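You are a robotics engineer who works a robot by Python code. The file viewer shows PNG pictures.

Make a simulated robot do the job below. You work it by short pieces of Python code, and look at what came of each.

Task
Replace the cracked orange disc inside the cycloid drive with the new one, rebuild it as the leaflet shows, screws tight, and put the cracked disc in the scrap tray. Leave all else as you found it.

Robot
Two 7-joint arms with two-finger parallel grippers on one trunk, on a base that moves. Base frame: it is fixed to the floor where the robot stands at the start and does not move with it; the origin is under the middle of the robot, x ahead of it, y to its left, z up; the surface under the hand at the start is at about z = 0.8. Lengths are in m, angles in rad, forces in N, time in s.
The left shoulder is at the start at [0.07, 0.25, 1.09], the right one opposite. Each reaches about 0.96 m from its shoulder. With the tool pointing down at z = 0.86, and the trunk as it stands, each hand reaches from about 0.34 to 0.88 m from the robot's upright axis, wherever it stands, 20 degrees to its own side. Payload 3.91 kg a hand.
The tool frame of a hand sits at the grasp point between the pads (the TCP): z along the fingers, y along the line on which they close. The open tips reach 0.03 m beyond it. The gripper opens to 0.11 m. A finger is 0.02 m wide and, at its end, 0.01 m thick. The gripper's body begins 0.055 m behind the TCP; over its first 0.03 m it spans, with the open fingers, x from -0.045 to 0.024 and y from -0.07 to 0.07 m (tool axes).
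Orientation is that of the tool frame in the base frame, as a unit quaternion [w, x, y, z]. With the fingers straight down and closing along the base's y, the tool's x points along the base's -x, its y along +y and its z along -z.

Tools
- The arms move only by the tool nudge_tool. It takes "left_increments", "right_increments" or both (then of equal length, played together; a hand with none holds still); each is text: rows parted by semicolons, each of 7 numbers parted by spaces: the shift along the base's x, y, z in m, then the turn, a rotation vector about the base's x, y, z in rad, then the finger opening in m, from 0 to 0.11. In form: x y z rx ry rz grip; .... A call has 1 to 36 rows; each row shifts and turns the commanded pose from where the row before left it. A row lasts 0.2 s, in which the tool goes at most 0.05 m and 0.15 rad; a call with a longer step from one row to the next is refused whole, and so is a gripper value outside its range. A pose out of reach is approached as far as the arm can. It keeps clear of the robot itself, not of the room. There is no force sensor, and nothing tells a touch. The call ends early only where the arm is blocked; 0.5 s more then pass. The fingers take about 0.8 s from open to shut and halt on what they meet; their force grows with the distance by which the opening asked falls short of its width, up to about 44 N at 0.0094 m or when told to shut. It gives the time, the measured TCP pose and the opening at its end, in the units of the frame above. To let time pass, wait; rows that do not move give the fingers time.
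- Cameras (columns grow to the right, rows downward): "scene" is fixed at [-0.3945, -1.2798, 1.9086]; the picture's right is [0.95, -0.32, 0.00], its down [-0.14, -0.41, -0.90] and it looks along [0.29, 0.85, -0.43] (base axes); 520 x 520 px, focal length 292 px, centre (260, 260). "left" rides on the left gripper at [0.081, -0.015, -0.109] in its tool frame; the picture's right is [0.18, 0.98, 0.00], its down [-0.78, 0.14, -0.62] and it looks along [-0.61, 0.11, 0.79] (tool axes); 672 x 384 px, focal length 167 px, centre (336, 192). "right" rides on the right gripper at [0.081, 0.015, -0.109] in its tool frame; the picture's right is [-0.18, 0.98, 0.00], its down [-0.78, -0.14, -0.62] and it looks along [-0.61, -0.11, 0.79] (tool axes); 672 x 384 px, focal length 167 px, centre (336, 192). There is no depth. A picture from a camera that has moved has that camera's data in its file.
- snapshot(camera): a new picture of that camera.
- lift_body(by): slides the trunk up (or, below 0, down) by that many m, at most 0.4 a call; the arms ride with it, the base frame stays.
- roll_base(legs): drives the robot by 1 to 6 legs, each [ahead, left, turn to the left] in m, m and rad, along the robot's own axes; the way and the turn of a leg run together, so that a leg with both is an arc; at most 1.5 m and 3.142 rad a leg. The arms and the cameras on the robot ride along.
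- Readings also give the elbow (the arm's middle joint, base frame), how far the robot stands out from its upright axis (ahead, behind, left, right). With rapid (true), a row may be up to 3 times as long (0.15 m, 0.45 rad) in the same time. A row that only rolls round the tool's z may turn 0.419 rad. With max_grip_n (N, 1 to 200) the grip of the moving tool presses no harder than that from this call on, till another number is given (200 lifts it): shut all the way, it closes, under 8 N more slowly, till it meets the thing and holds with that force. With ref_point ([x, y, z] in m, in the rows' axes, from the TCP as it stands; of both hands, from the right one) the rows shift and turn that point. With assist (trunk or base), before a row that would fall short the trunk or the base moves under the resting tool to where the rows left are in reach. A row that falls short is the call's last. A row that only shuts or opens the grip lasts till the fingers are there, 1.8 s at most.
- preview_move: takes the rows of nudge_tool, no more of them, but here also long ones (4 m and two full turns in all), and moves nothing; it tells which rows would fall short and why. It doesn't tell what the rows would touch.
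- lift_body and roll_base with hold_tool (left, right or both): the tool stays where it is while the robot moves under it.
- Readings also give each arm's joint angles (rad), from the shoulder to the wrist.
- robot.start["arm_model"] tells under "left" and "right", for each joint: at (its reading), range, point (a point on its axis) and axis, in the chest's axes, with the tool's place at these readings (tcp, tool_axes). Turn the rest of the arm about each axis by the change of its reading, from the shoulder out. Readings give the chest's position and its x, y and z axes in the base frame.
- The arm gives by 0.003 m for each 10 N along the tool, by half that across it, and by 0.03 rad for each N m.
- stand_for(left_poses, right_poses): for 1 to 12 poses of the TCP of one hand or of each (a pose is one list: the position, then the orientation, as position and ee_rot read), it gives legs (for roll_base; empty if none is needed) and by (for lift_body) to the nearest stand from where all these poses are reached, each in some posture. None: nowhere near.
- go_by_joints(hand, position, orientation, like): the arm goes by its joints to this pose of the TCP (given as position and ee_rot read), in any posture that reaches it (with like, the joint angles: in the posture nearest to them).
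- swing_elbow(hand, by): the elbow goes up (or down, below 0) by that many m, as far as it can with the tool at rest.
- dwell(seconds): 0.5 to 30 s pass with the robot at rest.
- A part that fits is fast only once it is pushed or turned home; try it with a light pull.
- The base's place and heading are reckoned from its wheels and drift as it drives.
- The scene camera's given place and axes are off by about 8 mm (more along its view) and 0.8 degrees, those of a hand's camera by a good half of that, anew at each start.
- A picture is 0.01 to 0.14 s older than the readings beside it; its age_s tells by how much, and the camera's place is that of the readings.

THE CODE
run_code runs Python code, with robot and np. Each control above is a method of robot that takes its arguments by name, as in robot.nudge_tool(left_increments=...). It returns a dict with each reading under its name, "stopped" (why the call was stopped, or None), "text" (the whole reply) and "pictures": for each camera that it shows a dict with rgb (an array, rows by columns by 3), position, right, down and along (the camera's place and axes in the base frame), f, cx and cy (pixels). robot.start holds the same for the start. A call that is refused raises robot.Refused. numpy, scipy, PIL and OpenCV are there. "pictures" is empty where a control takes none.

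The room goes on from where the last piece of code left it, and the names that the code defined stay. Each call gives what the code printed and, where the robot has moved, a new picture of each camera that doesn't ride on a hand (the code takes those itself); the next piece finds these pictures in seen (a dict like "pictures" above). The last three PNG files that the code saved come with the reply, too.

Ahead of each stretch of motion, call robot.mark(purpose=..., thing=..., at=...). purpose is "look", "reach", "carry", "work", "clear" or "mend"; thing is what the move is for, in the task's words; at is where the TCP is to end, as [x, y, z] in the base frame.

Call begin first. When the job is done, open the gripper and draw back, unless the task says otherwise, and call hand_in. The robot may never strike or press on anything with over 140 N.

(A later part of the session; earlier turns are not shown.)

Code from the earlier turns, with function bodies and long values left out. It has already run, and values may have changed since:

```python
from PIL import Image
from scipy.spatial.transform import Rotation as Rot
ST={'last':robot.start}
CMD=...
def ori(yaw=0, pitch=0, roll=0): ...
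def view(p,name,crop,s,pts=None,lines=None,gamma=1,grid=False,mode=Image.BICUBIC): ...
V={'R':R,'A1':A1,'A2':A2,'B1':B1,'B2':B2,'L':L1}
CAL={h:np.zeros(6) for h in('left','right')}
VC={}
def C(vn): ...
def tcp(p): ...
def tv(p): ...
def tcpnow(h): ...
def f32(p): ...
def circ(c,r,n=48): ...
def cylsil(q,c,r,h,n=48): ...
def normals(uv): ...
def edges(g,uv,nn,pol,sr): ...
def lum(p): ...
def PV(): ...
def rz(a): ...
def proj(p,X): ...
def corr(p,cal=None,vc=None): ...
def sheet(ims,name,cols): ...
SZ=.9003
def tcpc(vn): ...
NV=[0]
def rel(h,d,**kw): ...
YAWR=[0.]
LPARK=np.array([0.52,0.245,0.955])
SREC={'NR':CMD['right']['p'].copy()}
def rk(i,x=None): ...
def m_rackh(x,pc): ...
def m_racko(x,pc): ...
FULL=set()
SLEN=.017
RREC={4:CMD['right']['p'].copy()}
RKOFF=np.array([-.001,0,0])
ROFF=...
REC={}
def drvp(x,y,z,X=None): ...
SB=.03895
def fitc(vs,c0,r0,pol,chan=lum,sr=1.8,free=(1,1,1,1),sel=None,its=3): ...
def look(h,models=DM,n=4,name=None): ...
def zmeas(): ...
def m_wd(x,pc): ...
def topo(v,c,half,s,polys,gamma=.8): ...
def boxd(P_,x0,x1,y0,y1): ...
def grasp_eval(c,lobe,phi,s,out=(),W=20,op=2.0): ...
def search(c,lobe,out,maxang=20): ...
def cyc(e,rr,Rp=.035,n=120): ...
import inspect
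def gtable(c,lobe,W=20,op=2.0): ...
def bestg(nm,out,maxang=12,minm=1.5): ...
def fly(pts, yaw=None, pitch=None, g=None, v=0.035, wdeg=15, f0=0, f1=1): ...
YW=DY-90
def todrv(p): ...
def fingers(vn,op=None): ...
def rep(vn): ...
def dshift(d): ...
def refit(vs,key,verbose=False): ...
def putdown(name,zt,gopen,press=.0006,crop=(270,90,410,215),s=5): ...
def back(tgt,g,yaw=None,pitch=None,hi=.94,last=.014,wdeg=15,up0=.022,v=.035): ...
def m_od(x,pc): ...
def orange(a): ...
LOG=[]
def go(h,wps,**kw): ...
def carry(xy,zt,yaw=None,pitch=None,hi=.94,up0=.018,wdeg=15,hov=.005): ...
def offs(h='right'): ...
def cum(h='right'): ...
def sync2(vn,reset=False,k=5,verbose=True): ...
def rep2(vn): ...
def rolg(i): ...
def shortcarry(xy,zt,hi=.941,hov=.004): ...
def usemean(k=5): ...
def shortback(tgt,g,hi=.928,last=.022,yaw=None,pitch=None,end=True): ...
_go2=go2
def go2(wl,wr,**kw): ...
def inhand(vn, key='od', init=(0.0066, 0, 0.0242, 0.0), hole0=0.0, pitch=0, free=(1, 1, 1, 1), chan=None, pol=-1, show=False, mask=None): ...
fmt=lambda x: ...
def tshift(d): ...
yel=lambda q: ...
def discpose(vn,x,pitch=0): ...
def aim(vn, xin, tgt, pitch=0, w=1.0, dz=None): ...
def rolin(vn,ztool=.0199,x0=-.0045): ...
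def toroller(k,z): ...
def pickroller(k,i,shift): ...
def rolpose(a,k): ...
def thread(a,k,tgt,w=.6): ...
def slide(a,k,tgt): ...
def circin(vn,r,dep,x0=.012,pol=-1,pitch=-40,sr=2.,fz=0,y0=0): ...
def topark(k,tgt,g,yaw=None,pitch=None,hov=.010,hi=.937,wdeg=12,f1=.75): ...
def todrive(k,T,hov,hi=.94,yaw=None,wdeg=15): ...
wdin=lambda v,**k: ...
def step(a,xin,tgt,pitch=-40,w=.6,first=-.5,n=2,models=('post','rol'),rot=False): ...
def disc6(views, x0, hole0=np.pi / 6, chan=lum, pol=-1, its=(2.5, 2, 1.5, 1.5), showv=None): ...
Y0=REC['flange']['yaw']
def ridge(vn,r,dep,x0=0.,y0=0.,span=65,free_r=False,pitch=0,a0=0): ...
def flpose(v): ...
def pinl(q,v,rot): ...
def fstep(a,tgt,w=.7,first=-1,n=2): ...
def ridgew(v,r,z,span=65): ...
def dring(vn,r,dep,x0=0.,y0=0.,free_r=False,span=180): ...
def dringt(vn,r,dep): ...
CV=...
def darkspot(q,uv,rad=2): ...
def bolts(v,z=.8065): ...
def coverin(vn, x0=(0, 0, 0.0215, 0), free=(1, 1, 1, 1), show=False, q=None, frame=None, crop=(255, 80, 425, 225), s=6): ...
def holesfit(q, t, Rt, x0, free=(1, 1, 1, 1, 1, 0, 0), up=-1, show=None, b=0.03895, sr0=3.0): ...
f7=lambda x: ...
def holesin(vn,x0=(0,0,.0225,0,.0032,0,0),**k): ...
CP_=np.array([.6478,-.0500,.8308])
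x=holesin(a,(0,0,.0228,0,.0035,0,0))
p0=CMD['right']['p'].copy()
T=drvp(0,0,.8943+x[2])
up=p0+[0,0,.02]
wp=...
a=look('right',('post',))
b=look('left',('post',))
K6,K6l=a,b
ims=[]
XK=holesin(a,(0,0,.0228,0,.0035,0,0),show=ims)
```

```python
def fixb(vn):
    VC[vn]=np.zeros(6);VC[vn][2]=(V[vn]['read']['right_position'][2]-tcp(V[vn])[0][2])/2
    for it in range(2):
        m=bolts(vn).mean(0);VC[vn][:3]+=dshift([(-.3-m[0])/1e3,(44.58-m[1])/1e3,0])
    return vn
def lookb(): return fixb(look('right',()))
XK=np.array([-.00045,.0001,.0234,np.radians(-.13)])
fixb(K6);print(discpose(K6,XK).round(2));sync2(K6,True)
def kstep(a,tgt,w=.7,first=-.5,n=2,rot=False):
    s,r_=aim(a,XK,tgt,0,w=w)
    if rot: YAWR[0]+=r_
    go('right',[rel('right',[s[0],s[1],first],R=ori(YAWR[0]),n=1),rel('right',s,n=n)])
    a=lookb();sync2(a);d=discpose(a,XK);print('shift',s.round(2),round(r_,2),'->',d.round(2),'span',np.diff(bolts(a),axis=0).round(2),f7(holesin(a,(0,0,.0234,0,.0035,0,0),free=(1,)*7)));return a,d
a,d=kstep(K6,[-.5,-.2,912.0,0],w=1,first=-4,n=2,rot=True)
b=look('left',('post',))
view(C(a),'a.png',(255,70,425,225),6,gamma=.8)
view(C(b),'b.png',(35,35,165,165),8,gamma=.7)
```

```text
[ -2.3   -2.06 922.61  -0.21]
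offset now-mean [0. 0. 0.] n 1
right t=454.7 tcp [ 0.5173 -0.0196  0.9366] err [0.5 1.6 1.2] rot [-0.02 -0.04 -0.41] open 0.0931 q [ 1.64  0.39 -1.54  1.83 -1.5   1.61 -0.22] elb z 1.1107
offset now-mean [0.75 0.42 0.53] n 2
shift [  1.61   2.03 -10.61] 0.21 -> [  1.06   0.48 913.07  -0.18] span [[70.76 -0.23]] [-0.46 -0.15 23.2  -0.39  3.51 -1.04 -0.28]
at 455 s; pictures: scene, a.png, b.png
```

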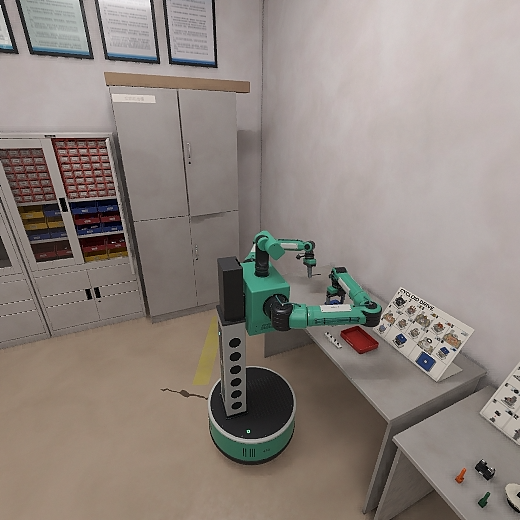

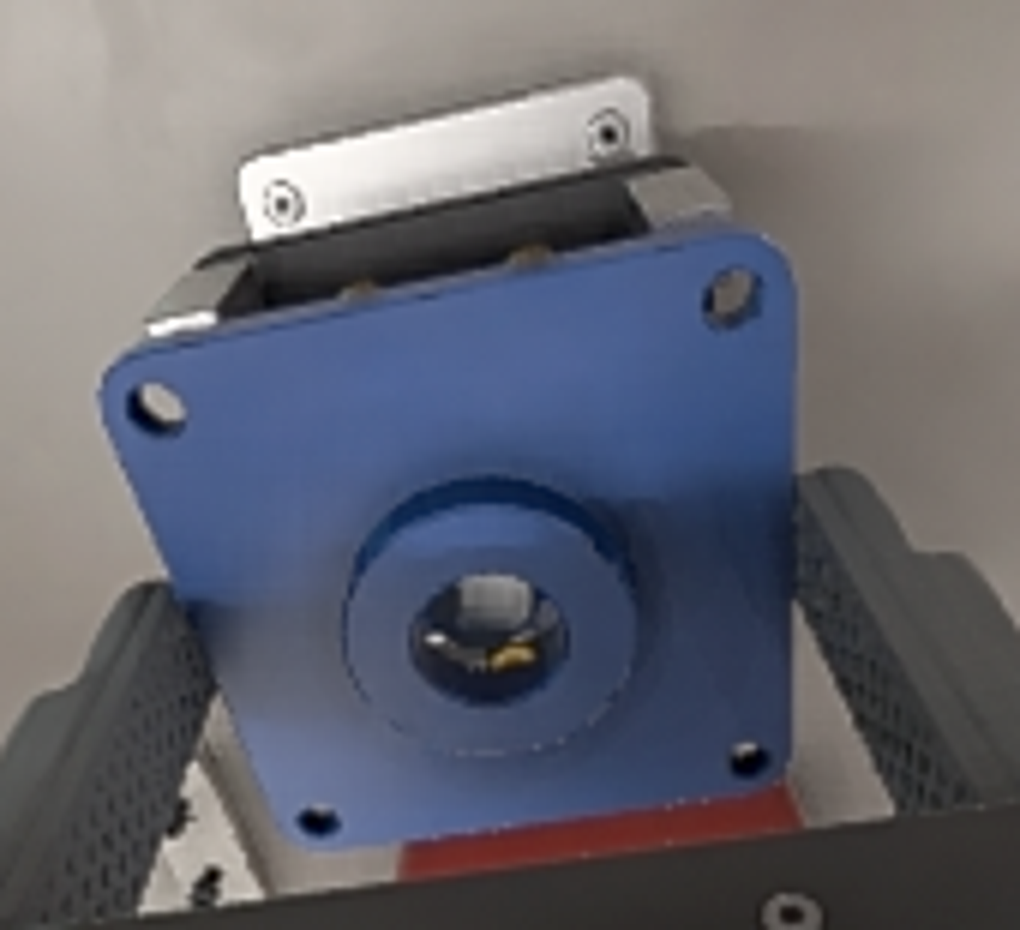

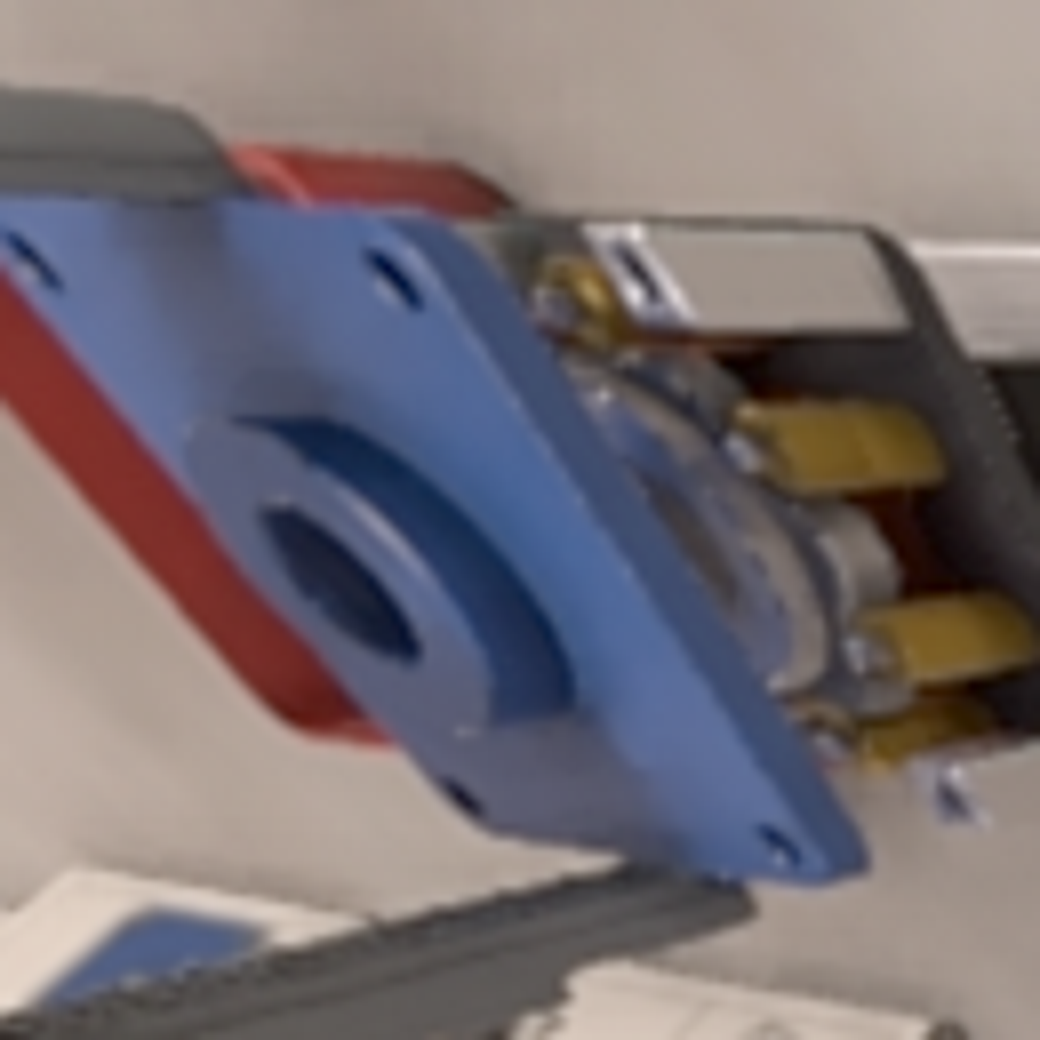

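```python
a,d=kstep(a,[-.4,0,902.5,0],w=.85,first=-1,n=3,rot=True)
view(C(a),'a.png',(255,70,425,225),6,gamma=.8)
```

```text
right t=456.0 tcp [ 0.5173 -0.0208  0.9258] err [1.1 0.6 0.3] rot [ 0.03  0.03 -0.02] open 0.0931 q [ 1.62  0.4  -1.55  1.84 -1.52  1.6  -0.23] elb z 1.104
offset now-mean [ 0.66 -0.13  0.02] n 3
shift [ -1.3   -0.56 -10.49] 0.18 -> [ -0.13  -0.55 902.08   0.39] span [[70.76 -0.05]] [-0.48 -0.05 23.19 -0.4   3.64 -1.33 -0.58]
at 456 s; pictures: scene, a.png
```

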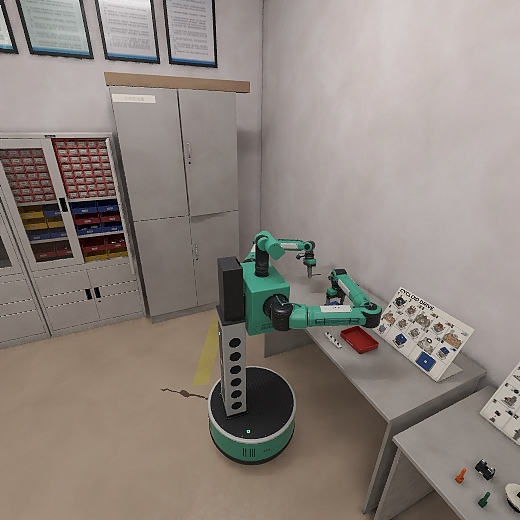

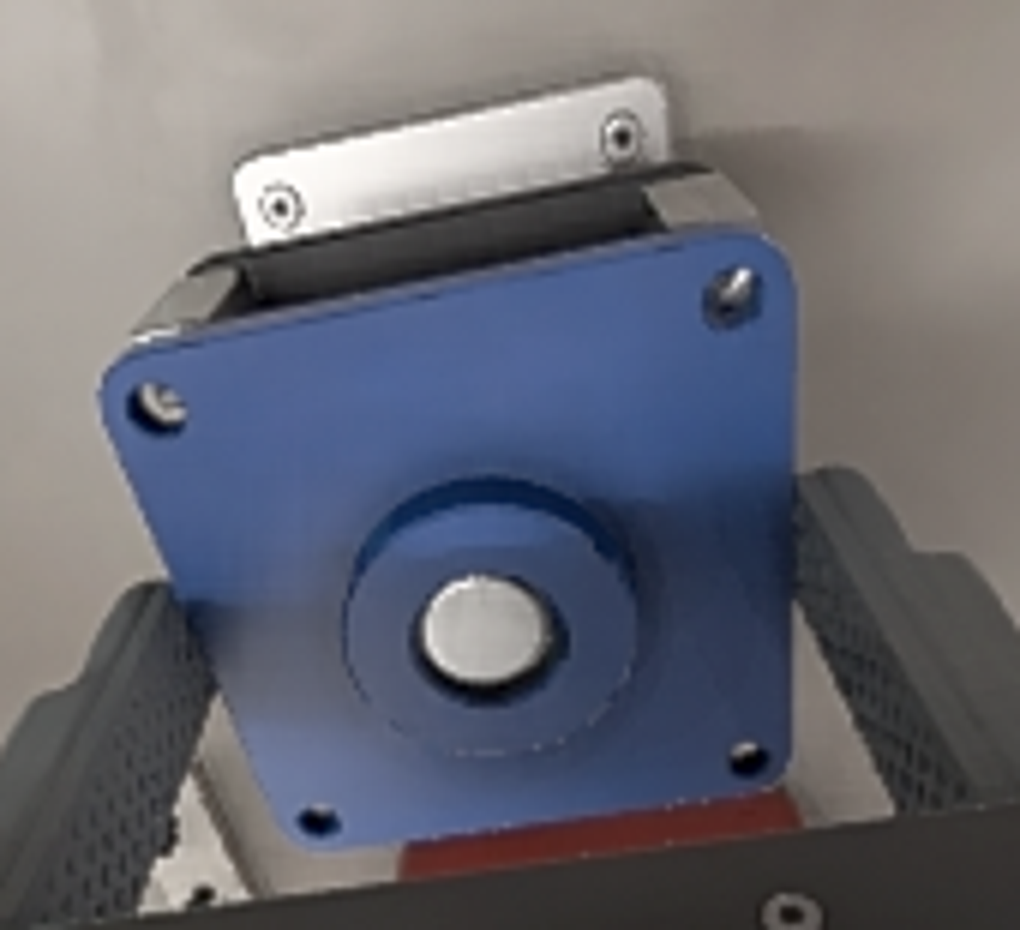

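```python
a,d=kstep(a,[-.4,.1,897.0,0.05],w=.85,first=-.3,n=2,rot=True)
b=look('left',('post',))
view(C(a),'a.png',(255,70,425,225),6,gamma=.8)
view(C(b),'b.png',(60,45,170,165),8,gamma=.7)
```

```text
right t=456.9 tcp [ 0.5154 -0.0195  0.9196] err [-0.9  1.4 -0.7] rot [-0.15  0.15 -0.2 ] open 0.0931 q [ 1.61  0.39 -1.55  1.84 -1.52  1.6  -0.22] elb z 1.1046
offset now-mean [ 0.05  0.56 -0.39] n 4
shift [-0.24  0.6  -5.07] -0.34 -> [ -0.87   0.93 896.47  -0.14] span [[70.57 -0.11]] [-0.75 -0.08 23.87 -0.22  3.67 -0.36 -0.34]
at 457 s; pictures: scene, a.png, b.png
```

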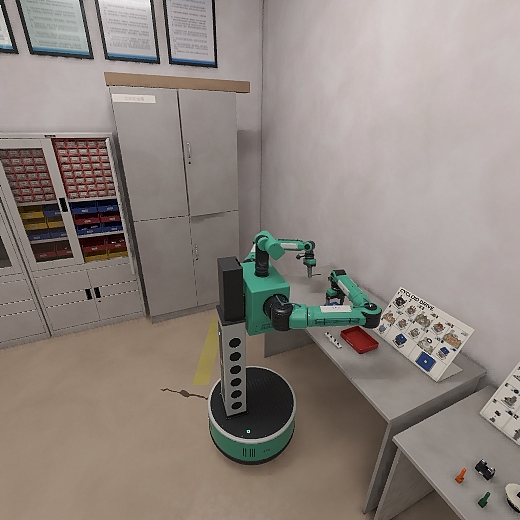

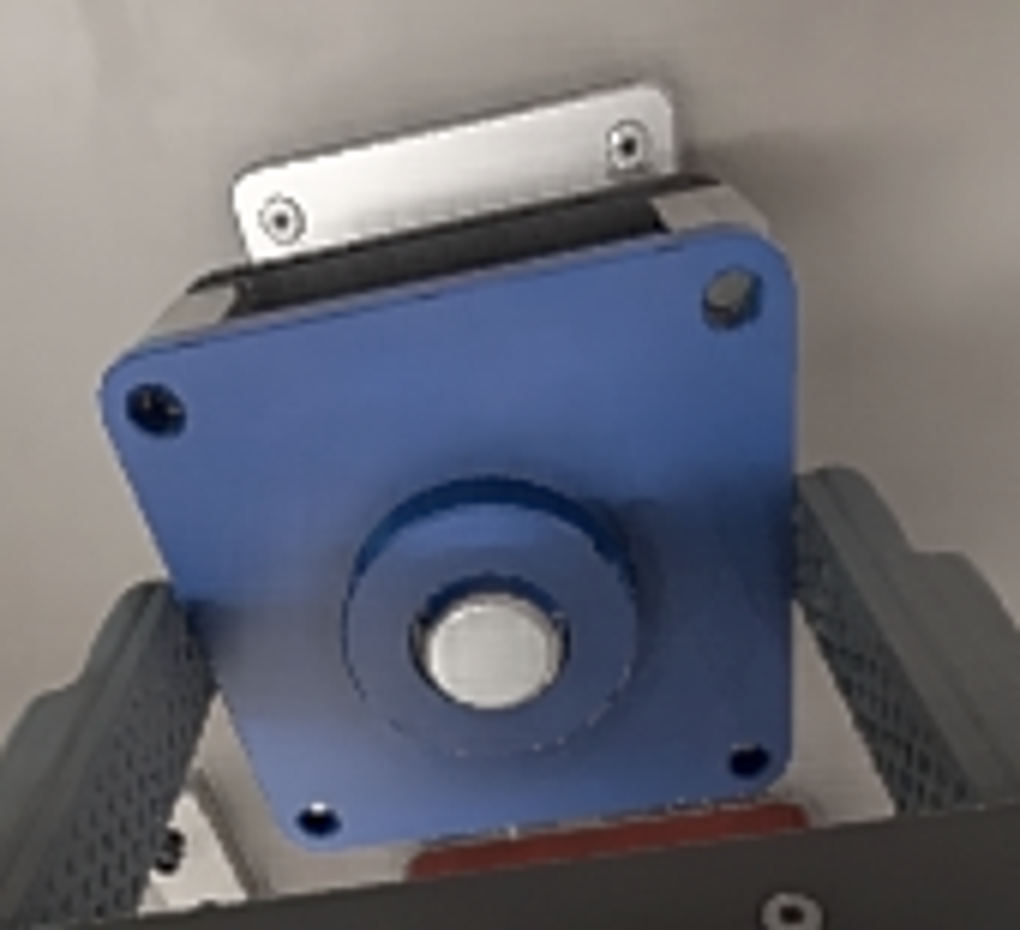

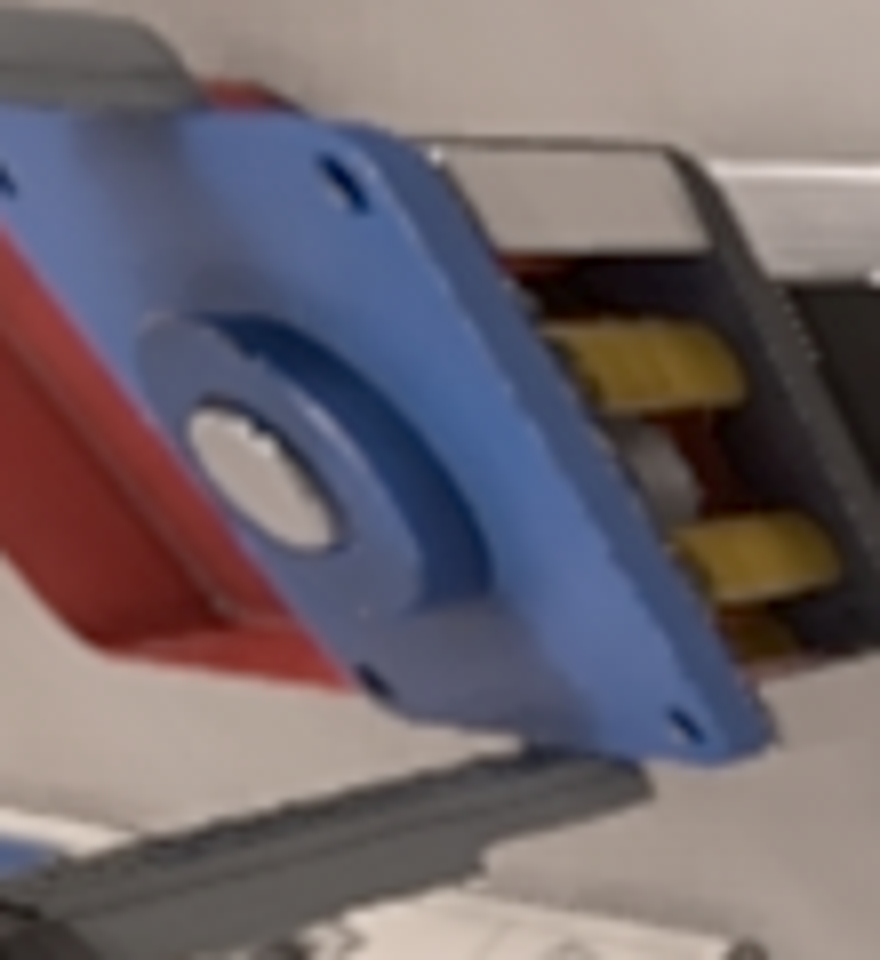

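```python
XK=np.array([-.0006,.0,.0236,np.radians(-.2)])
a,d=kstep(a,[0,0,894.7,0.0],w=.85,first=-.3,n=1,rot=False)
view(C(a),'a.png',(255,70,425,225),6,gamma=.8)
```

```text
right t=457.6 tcp [ 0.5175 -0.0197  0.9195] err [0.1 1.5 0.8] rot [-0.19  0.06 -0.06] open 0.0931 q [ 1.61  0.4  -1.55  1.84 -1.53  1.59 -0.22] elb z 1.1025
offset now-mean [-0.12  0.11  0.33] n 5
shift [ 1.05 -0.6  -1.63] 0.07 -> [ -0.18  -0.34 895.44   0.07] span [[70.76  0.22]] [-0.77 -0.04 23.87 -0.16  3.67 -0.23 -0.31]
at 458 s; pictures: scene, a.png
```

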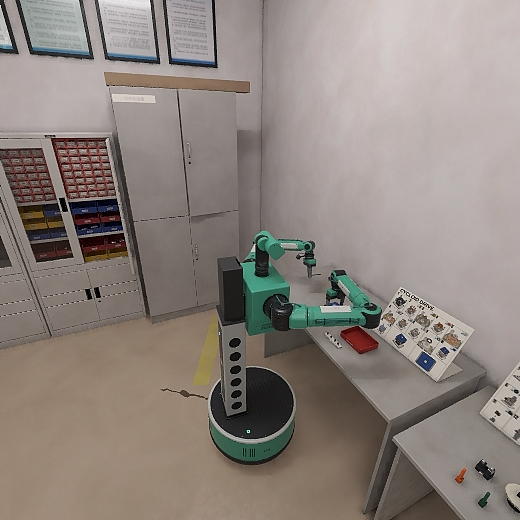

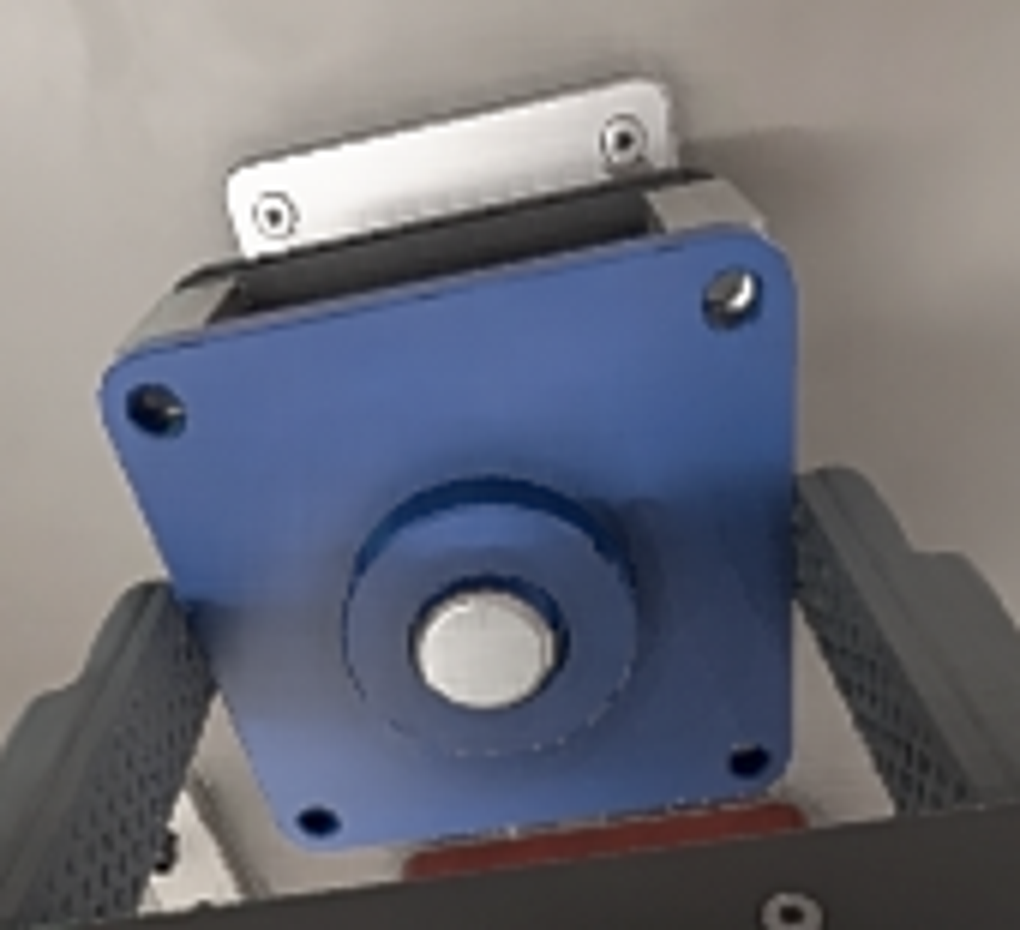

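```python
a,d=kstep(a,[0,0,893.5,0.0],w=.9,first=-.5,n=1,rot=False)
b=look('left',('post',))
view(C(a),'a.png',(255,70,425,225),6,gamma=.8)
view(C(b),'b.png',(60,45,170,165),8,gamma=.7)
```

```text
right t=458.2 tcp [ 0.5168 -0.02    0.9178] err [-0.7  0.8  1. ] rot [-0.08 -0.09 -0.27] open 0.0931 q [ 1.61  0.4  -1.55  1.84 -1.53  1.59 -0.22] elb z 1.1015
offset now-mean [-0.26 -0.28  0.66] n 6
shift [ 0.14  0.37 -1.91] -0.07 -> [  0.08  -0.27 894.15  -0.13] span [[70.47 -0.32]] [-0.81 -0.02 24.01 -0.16  3.68 -0.11 -0.2 ]
at 458 s; pictures: scene, a.png, b.png
```

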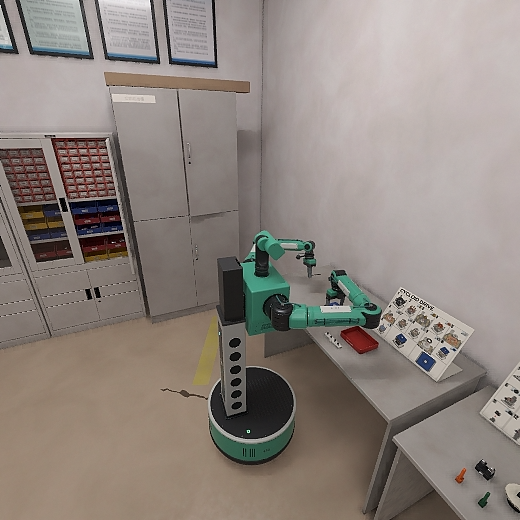

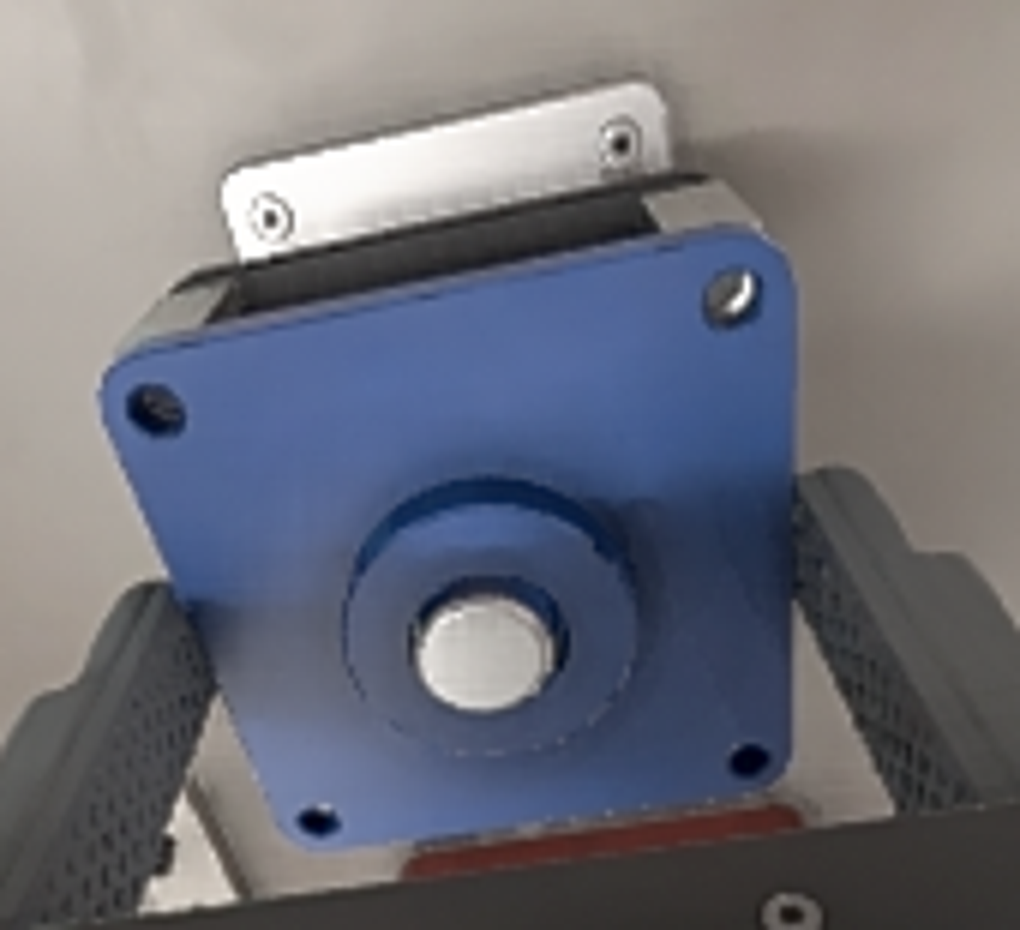

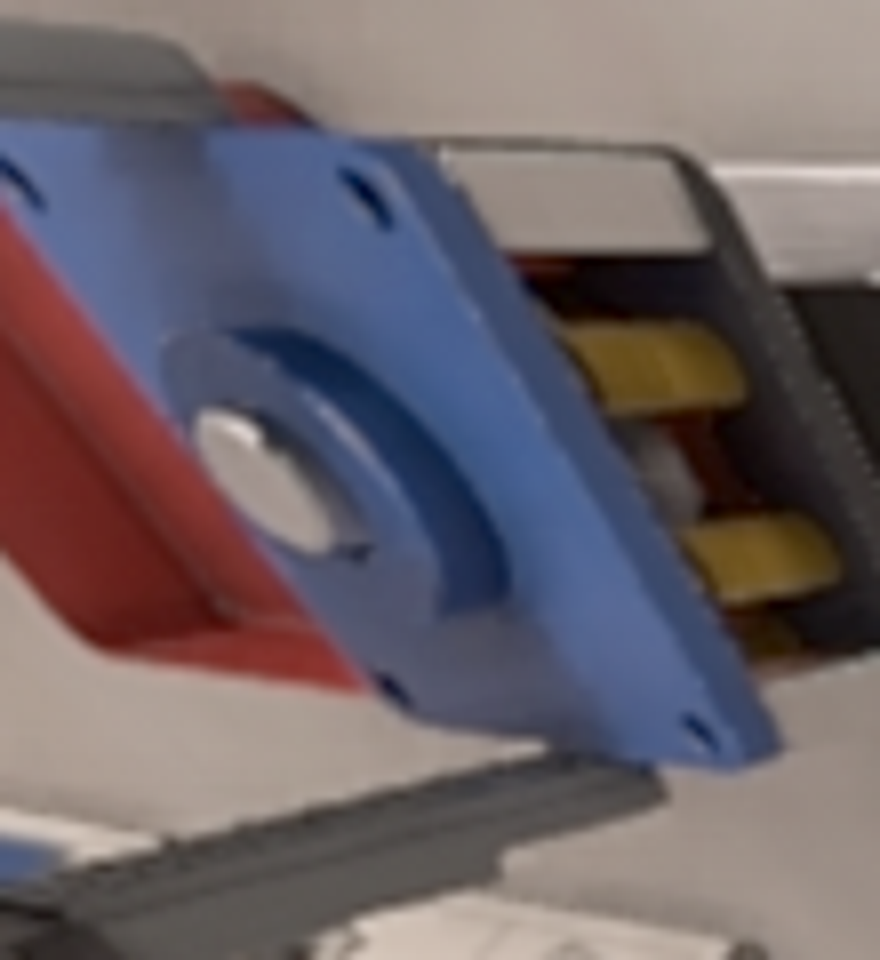

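```python
robot.mark(purpose='clear',thing='cover',at=list(CMD['right']['p']+[0,0,.03]))
go('right',[dict(g=.104,n=1),rel('right',[0,0,10],n=1),rel('right',[0,0,28],n=1)],quiet=True)
a=lookb();K9=a;b=look('left',('post',));K9l=b
def coverw(v,z=.8943,show=None):
    q=C(v);o=np.r_[PV()['drv'][:2],0];return f7(holesfit(q,o,Rot.from_euler('z',PV()['drv'][2]),(0,0,z,0,.0036,0,0),free=(1,1,0,1,1,0,0),show=show)),f7(holesfit(q,o,Rot.from_euler('z',PV()['drv'][2]),(0,0,z,0,.0036,0,0)))
ims=[];print(coverw(a,show=ims),np.diff(bolts(a),axis=0));view(C(a),'a.png',(255,70,425,225),6,gamma=.8)
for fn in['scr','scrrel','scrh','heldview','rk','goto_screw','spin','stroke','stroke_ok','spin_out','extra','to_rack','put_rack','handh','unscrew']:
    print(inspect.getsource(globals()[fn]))
```

```text
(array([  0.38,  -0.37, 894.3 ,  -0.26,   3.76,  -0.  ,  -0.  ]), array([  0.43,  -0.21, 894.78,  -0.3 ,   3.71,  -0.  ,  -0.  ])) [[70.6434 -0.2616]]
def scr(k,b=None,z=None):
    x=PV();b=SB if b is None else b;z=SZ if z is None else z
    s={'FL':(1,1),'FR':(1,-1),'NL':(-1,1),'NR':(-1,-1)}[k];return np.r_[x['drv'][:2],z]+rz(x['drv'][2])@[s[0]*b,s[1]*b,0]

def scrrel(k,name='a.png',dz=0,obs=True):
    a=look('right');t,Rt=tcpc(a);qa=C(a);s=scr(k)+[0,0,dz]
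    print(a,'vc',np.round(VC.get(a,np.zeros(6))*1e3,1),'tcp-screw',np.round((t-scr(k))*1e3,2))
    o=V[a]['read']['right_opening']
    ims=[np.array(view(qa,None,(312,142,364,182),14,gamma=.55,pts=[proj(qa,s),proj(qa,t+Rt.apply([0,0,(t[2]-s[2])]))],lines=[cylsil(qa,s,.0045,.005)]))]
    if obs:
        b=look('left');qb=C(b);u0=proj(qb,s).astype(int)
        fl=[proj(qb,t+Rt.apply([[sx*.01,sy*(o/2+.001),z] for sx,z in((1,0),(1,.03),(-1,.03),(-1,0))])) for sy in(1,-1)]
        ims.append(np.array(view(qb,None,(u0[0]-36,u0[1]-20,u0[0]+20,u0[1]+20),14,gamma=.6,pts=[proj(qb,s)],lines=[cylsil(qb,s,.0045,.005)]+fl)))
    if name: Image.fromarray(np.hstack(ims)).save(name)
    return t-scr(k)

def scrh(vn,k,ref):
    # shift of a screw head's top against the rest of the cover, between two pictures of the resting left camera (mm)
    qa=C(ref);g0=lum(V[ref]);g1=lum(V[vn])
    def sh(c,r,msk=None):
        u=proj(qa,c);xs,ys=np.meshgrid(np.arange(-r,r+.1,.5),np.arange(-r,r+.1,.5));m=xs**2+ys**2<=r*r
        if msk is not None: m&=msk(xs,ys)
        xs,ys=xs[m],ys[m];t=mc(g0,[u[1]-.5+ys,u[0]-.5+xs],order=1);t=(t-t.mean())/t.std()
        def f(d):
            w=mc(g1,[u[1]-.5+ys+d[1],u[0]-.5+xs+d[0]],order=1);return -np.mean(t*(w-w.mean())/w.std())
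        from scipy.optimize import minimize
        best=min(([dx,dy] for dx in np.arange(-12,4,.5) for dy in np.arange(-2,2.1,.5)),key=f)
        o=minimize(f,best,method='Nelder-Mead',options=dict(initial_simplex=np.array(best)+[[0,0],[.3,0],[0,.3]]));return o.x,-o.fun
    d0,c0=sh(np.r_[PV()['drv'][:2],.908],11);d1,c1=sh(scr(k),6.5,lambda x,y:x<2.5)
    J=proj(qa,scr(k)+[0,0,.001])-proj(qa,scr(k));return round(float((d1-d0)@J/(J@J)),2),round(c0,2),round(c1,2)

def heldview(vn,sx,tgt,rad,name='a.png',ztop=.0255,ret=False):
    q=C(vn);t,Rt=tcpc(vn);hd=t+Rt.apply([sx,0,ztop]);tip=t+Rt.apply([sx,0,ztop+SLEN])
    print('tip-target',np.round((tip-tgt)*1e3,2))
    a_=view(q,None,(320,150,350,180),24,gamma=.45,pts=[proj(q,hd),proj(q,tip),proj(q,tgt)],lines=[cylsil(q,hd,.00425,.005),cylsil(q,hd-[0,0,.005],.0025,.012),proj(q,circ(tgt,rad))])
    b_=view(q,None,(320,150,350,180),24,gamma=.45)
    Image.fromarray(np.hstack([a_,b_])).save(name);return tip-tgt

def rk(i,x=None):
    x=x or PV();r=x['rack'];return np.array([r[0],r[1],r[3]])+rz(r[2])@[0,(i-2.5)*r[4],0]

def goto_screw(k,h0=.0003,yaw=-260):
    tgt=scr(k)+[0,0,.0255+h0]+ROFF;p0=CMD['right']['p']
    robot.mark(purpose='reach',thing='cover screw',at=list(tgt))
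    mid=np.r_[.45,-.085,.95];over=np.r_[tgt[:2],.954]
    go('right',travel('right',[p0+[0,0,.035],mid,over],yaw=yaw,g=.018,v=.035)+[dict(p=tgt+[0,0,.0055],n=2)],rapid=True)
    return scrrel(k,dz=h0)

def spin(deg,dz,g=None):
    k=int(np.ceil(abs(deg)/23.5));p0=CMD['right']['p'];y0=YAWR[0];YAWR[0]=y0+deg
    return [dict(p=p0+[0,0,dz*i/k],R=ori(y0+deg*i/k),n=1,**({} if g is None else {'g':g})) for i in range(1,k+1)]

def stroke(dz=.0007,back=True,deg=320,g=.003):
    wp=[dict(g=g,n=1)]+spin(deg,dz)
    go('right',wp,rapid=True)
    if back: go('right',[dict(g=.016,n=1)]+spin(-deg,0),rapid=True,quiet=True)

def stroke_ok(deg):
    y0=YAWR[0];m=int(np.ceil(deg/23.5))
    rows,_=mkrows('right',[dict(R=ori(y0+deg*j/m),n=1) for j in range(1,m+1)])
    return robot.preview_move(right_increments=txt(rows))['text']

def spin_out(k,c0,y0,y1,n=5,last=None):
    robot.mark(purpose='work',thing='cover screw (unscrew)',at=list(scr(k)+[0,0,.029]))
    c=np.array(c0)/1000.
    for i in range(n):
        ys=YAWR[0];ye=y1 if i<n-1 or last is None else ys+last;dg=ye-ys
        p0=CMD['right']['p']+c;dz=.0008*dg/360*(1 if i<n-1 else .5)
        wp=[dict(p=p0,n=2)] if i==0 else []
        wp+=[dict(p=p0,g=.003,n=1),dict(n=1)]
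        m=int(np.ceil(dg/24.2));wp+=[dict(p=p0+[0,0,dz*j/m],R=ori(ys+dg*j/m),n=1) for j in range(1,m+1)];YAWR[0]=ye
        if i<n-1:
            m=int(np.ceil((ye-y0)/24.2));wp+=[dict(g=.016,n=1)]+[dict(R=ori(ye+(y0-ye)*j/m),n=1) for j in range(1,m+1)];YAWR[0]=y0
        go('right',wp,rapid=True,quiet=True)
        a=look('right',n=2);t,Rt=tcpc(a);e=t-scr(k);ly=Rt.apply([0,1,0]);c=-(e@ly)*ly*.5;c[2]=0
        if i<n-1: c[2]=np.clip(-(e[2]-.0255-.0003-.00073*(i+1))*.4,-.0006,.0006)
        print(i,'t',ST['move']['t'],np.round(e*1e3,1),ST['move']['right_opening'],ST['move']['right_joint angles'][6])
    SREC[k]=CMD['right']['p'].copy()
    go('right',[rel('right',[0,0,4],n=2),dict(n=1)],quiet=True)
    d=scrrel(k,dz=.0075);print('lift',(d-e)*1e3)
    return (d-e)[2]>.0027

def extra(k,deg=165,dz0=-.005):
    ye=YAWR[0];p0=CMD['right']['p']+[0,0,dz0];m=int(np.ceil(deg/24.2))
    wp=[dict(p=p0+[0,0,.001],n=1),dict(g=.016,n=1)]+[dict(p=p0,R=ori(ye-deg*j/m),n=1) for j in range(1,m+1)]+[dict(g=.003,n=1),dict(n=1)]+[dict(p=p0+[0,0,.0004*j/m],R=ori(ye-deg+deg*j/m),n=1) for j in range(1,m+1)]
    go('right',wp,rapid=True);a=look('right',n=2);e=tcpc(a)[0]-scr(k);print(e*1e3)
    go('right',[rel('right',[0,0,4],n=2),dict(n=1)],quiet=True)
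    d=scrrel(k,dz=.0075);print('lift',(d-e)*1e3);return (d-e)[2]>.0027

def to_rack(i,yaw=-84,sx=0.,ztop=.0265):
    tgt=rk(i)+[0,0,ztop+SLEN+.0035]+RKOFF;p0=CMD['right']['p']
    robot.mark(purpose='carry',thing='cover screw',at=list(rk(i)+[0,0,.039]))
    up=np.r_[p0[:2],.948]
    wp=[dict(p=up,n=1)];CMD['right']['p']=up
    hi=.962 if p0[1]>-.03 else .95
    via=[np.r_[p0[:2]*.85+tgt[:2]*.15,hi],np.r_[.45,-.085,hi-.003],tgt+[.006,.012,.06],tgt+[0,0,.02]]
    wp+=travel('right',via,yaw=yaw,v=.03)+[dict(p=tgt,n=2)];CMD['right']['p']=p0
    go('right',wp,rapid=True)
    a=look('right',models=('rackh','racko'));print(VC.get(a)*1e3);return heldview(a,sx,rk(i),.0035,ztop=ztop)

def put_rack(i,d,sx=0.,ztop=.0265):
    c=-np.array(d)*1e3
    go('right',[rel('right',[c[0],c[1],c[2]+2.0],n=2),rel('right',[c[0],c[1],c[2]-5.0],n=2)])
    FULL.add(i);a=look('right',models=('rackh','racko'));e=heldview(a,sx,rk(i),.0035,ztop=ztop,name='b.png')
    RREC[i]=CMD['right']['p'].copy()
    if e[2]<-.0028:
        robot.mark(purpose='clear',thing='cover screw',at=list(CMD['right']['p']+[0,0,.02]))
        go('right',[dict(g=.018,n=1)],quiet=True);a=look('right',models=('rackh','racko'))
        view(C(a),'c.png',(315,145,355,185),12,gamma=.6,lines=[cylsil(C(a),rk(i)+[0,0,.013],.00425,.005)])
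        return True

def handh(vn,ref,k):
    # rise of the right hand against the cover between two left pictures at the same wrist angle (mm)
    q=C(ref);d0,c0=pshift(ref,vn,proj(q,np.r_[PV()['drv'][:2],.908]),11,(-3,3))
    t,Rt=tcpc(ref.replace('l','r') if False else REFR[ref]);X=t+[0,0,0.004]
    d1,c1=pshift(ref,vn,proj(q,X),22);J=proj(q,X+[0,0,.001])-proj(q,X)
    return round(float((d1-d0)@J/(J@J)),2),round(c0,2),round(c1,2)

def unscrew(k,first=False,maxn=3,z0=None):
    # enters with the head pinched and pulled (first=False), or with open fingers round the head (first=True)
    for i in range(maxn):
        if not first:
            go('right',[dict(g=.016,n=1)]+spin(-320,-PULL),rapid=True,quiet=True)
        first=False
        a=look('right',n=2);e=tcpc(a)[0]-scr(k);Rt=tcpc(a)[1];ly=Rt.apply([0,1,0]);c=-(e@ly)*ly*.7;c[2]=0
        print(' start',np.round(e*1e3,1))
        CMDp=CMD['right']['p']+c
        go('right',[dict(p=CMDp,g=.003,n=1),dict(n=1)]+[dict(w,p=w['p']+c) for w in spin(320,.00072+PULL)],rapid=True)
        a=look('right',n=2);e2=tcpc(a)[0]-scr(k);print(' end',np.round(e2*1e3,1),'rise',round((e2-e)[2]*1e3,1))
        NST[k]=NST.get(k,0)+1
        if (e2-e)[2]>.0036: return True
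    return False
at 459 s; pictures: scene, a.png
```

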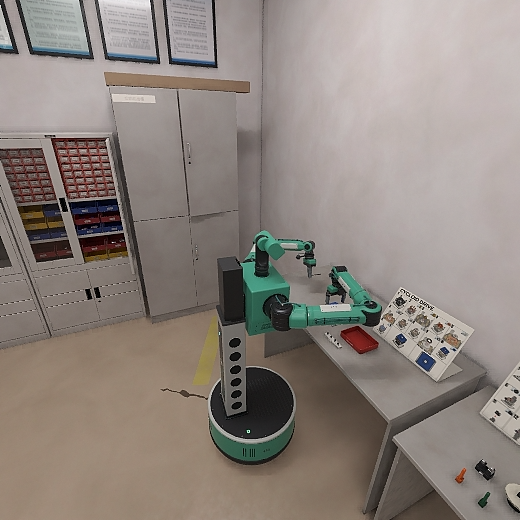

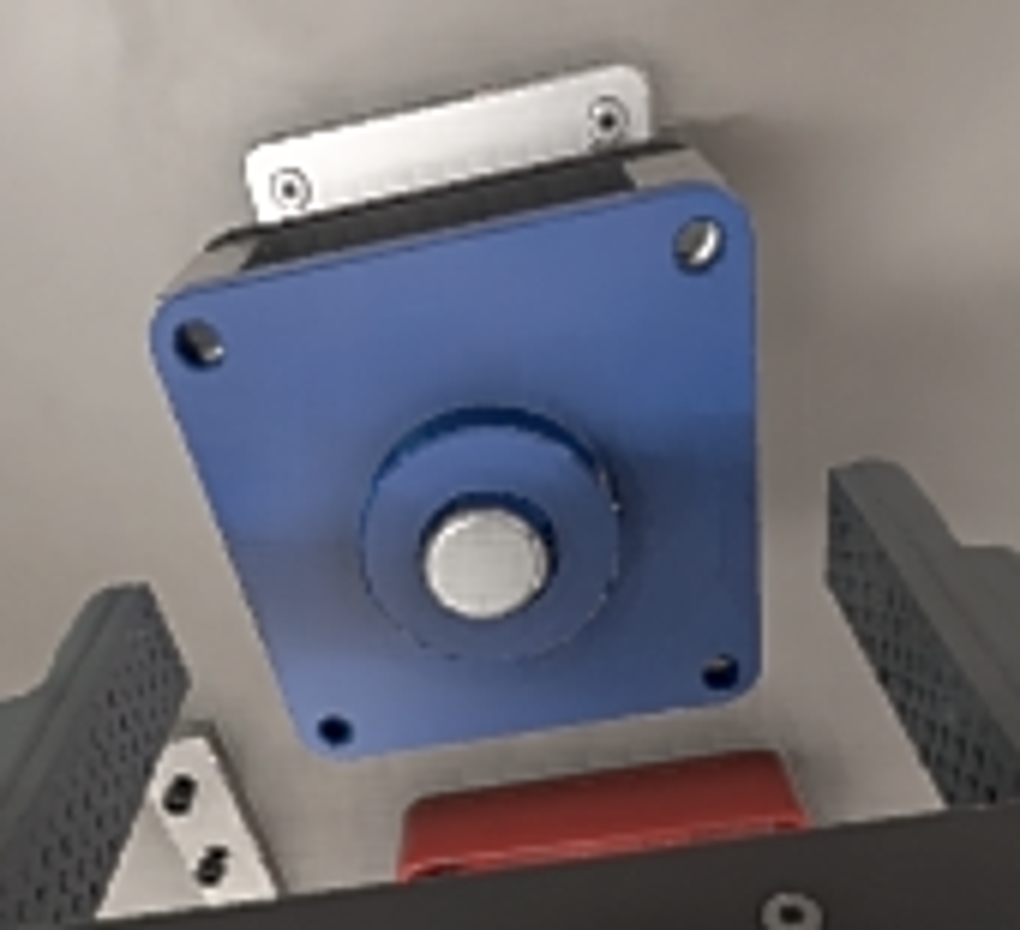

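```python
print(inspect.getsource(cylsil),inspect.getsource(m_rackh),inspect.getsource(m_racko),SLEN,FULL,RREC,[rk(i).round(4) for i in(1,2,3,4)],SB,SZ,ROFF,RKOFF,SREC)
```

```text
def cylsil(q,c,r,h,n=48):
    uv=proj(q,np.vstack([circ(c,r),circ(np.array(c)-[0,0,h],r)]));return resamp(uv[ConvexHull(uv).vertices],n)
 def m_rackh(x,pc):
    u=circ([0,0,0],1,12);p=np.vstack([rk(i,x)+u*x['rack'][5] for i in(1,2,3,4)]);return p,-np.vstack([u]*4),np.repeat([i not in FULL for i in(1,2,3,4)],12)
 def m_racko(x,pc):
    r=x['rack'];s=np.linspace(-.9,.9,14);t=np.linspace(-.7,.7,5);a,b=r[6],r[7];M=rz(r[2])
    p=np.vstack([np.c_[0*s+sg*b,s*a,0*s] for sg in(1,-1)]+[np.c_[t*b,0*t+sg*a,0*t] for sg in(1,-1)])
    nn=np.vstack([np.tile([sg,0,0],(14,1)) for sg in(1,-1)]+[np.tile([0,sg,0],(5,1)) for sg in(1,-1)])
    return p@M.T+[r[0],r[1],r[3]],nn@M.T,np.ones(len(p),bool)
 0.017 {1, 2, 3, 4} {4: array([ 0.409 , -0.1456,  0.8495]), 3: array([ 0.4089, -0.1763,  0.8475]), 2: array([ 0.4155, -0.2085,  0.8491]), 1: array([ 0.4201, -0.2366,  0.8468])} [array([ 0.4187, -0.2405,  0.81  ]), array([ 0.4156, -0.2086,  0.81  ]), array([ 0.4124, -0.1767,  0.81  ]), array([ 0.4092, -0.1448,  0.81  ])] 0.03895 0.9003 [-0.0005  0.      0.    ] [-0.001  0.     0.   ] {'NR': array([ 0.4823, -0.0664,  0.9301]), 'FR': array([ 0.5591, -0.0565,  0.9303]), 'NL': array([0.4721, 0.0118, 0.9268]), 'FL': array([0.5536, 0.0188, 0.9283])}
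at 459 s; pictures: none, as the robot has not moved
```

```python
def headfit(v,c0,r=.00425,h=.005,fz=False,sr=2.,q=None):
    q=q or C(v);c=np.array(c0,float);g=np.log(lum(q)+20)*60
    for s_ in(sr+1,sr,1.3,1.3):
        uv=cylsil(q,c,r,h);nn=normals(uv);d,w=edges(g,uv,nn,1,s_);w=np.maximum(np.minimum(w,np.percentile(w,70)),0);w/=w.max()
        J=np.stack([proj(q,c+e*1e-3)-proj(q,c) for e in np.eye(3)[:2]],1);A=np.c_[nn@J,np.ones(len(nn))];ww=w
        for k in range(6):
            dx=np.linalg.solve(A.T@(A*ww[:,None])+np.diag([1e-3,1e-3,1.]),A.T@(ww*d));e_=d-A@dx;ww=w/(1+(e_/.4)**2)
        c[:2]+=dx[:2]*1e-3
    return c,round(dx[2],2)
def headin(v,ztop,x0=0,y0=0):
    q=corr(V[v],CAL['right'],np.zeros(6));t,Rt=tcp(V[v]);c,dl=headfit(v,t+Rt.apply([x0,y0,ztop]),q=q);return np.r_[Rt.inv().apply(c-t)*1e3,dl].round(2)
def headview(v,xin,s=14,g=.6):
    q=corr(V[v],CAL['right'],np.zeros(6));t,Rt=tcp(V[v]);c=t+Rt.apply(np.array(xin[:3])/1e3)
    return np.array(view(q,None,(315,142,357,184),s,gamma=g,lines=[cylsil(q,c,.00425,.005),proj(q,t+Rt.apply(np.array([[xin[0],xin[1],xin[2]+5],[xin[0],xin[1],xin[2]+17]])/1e3))]))
HZ=.8225
def rack_wps(i,yaw,off=(0,0),hi=.945,hov=.009):
    tgt=np.r_[rk(i)[:2]+off,HZ+.0257];p0=CMD['right']['p'].copy()
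    robot.mark(purpose='reach',thing='cover screw',at=list(tgt))
    return fly([np.r_[p0[:2]*.85+tgt[:2]*.15,hi],np.r_[p0[:2]*.3+tgt[:2]*.7,hi-.008],np.r_[tgt[:2],.895],tgt+[0,0,.028]],yaw=yaw,g=.018,v=.033,wdeg=22,f1=.9)+[dict(p=tgt+[0,0,hov],n=2)]
sync2(K9)
wr=rack_wps(4,Y0,hi=.95)
r=go2([dict(p=np.array(LPARK),n=6)],wr,rapid=True)
a=look('right',('racko',));z=zmeas();x=headin(a,z-HZ);print(z,x,np.round(VC.get(a,np.zeros(6))*1e3,1))
sheet([headview(a,x),np.array(view(C(a),None,(270,100,410,215),5,gamma=.8))],'a.png',2)
```

```text
offset now-mean [ 0.01 -0.49 -0.36] n 7
left t=461.7 p [0.5169 0.2447 0.9575] err mm [-3.1 -0.3  2.5] rot err deg [ 0.17  0.17 -0.03] open 0.0043 q [ 1.564  1.03  -1.398  1.997  1.792 -1.517  0.927]
right t=461.7 p [ 0.4087 -0.145   0.8568] err mm [-0.5 -0.2 -0.4] rot err deg [ 0.    0.   -0.06] open 0.018 q [ 1.475  0.77  -1.581  2.302 -1.677  1.559 -1.71 ]
0.900516842141506 [ 0.93 -1.05 78.01 -0.23] [-0.5  0.5 -0.4  0.1  0.1  0. ]
at 462 s; pictures: scene, a.png
```

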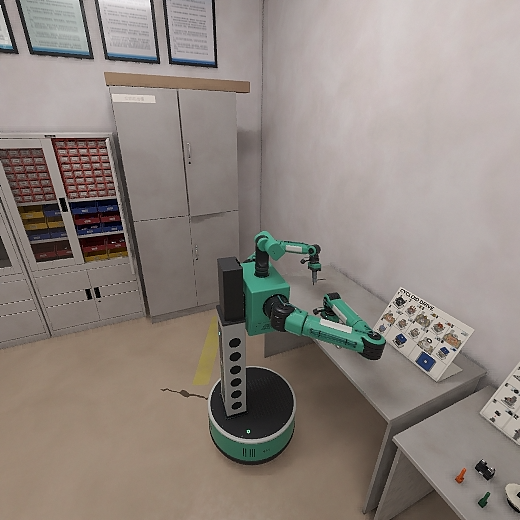

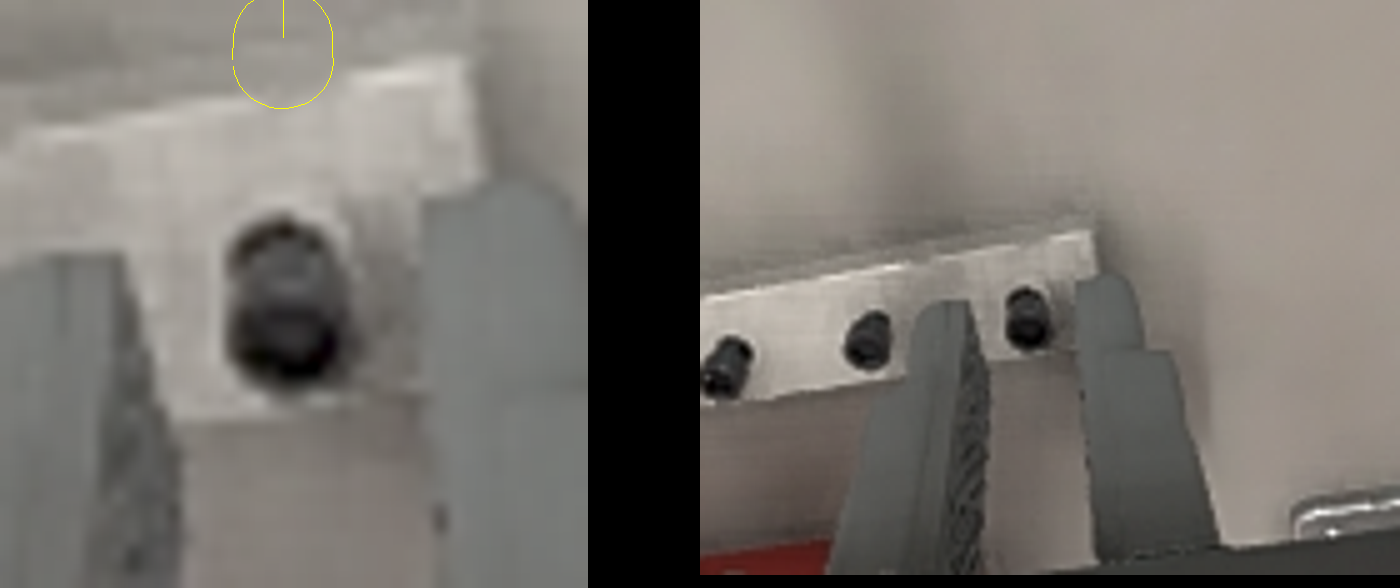

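```python
def go2(wl,wr,**kw):
    p0={h:CMD[h]['p'].copy() for h in('left','right')};r=_go2(wl,wr,**kw)
    if not kw.get('preview'):
        for h in p0: ST[h]=tcpnow(h);LOG.append(dict(h=h,d=CMD[h]['p']-p0[h],n=0,t=r['t'],read=np.array(r[h+'_position']),cam=ST[h][0],nv=NV[0]))
    return r
ST['right']=tcpnow('right')
def headfit(v,c0,r=.00425,h=.005,sr=2.,q=None,dl=None):
    q=q or C(v);c=np.array(c0,float);g=lum(q)
    for s_ in(sr+1,sr,1.3,1.3):
        uv=cylsil(q,c,r,h);nn=normals(uv);d,w=edges(g,uv,nn,1,s_);up=proj(q,c+[0,0,.001])-proj(q,c);up/=np.linalg.norm(up)
        m=nn@up>-.2;w=np.maximum(np.minimum(w,np.percentile(w[m],70)),0)*m;w/=w.max()
        J=np.stack([proj(q,c+e*1e-3)-proj(q,c) for e in np.eye(3)[:2]],1);A=np.c_[nn@J,np.ones(len(nn))];ww=w
        for k in range(6):
            dx=np.linalg.solve(A.T@(A*ww[:,None])+np.diag([1e-3,1e-3,1e-1]),A.T@(ww*d));e_=d-A@dx;ww=w/(1+(e_/.4)**2)
        c[:2]+=dx[:2]*1e-3
    return c,round(dx[2],2)
z=zmeas();x=headin(a,z-HZ);print(z,x)
t,Rt=tcpc(a);print('hole in hand',np.round(Rt.inv().apply(rk(4)-t)*1e3,2))
q=corr(V[a],CAL['right'],np.zeros(6));t,Rt=tcp(V[a]);hc=fitc([q],t+Rt.apply([0,0,z-.81]),.0036,1,free=(1,1,0,0),sr=2,sel=lambda s_:(s_>.1)*1.);print('hole fit',np.round(Rt.inv().apply(hc[:3]-t)*1e3,2))
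Image.fromarray(headview(a,x,20)).save('a.png')
```

```text
0.8567922668642651 [-1.18 -0.87 34.29  0.26]
hole in hand [-0.78 -1.21 46.36]
hole fit [-1.35 -1.41 46.8 ]
at 462 s; pictures: a.png
```

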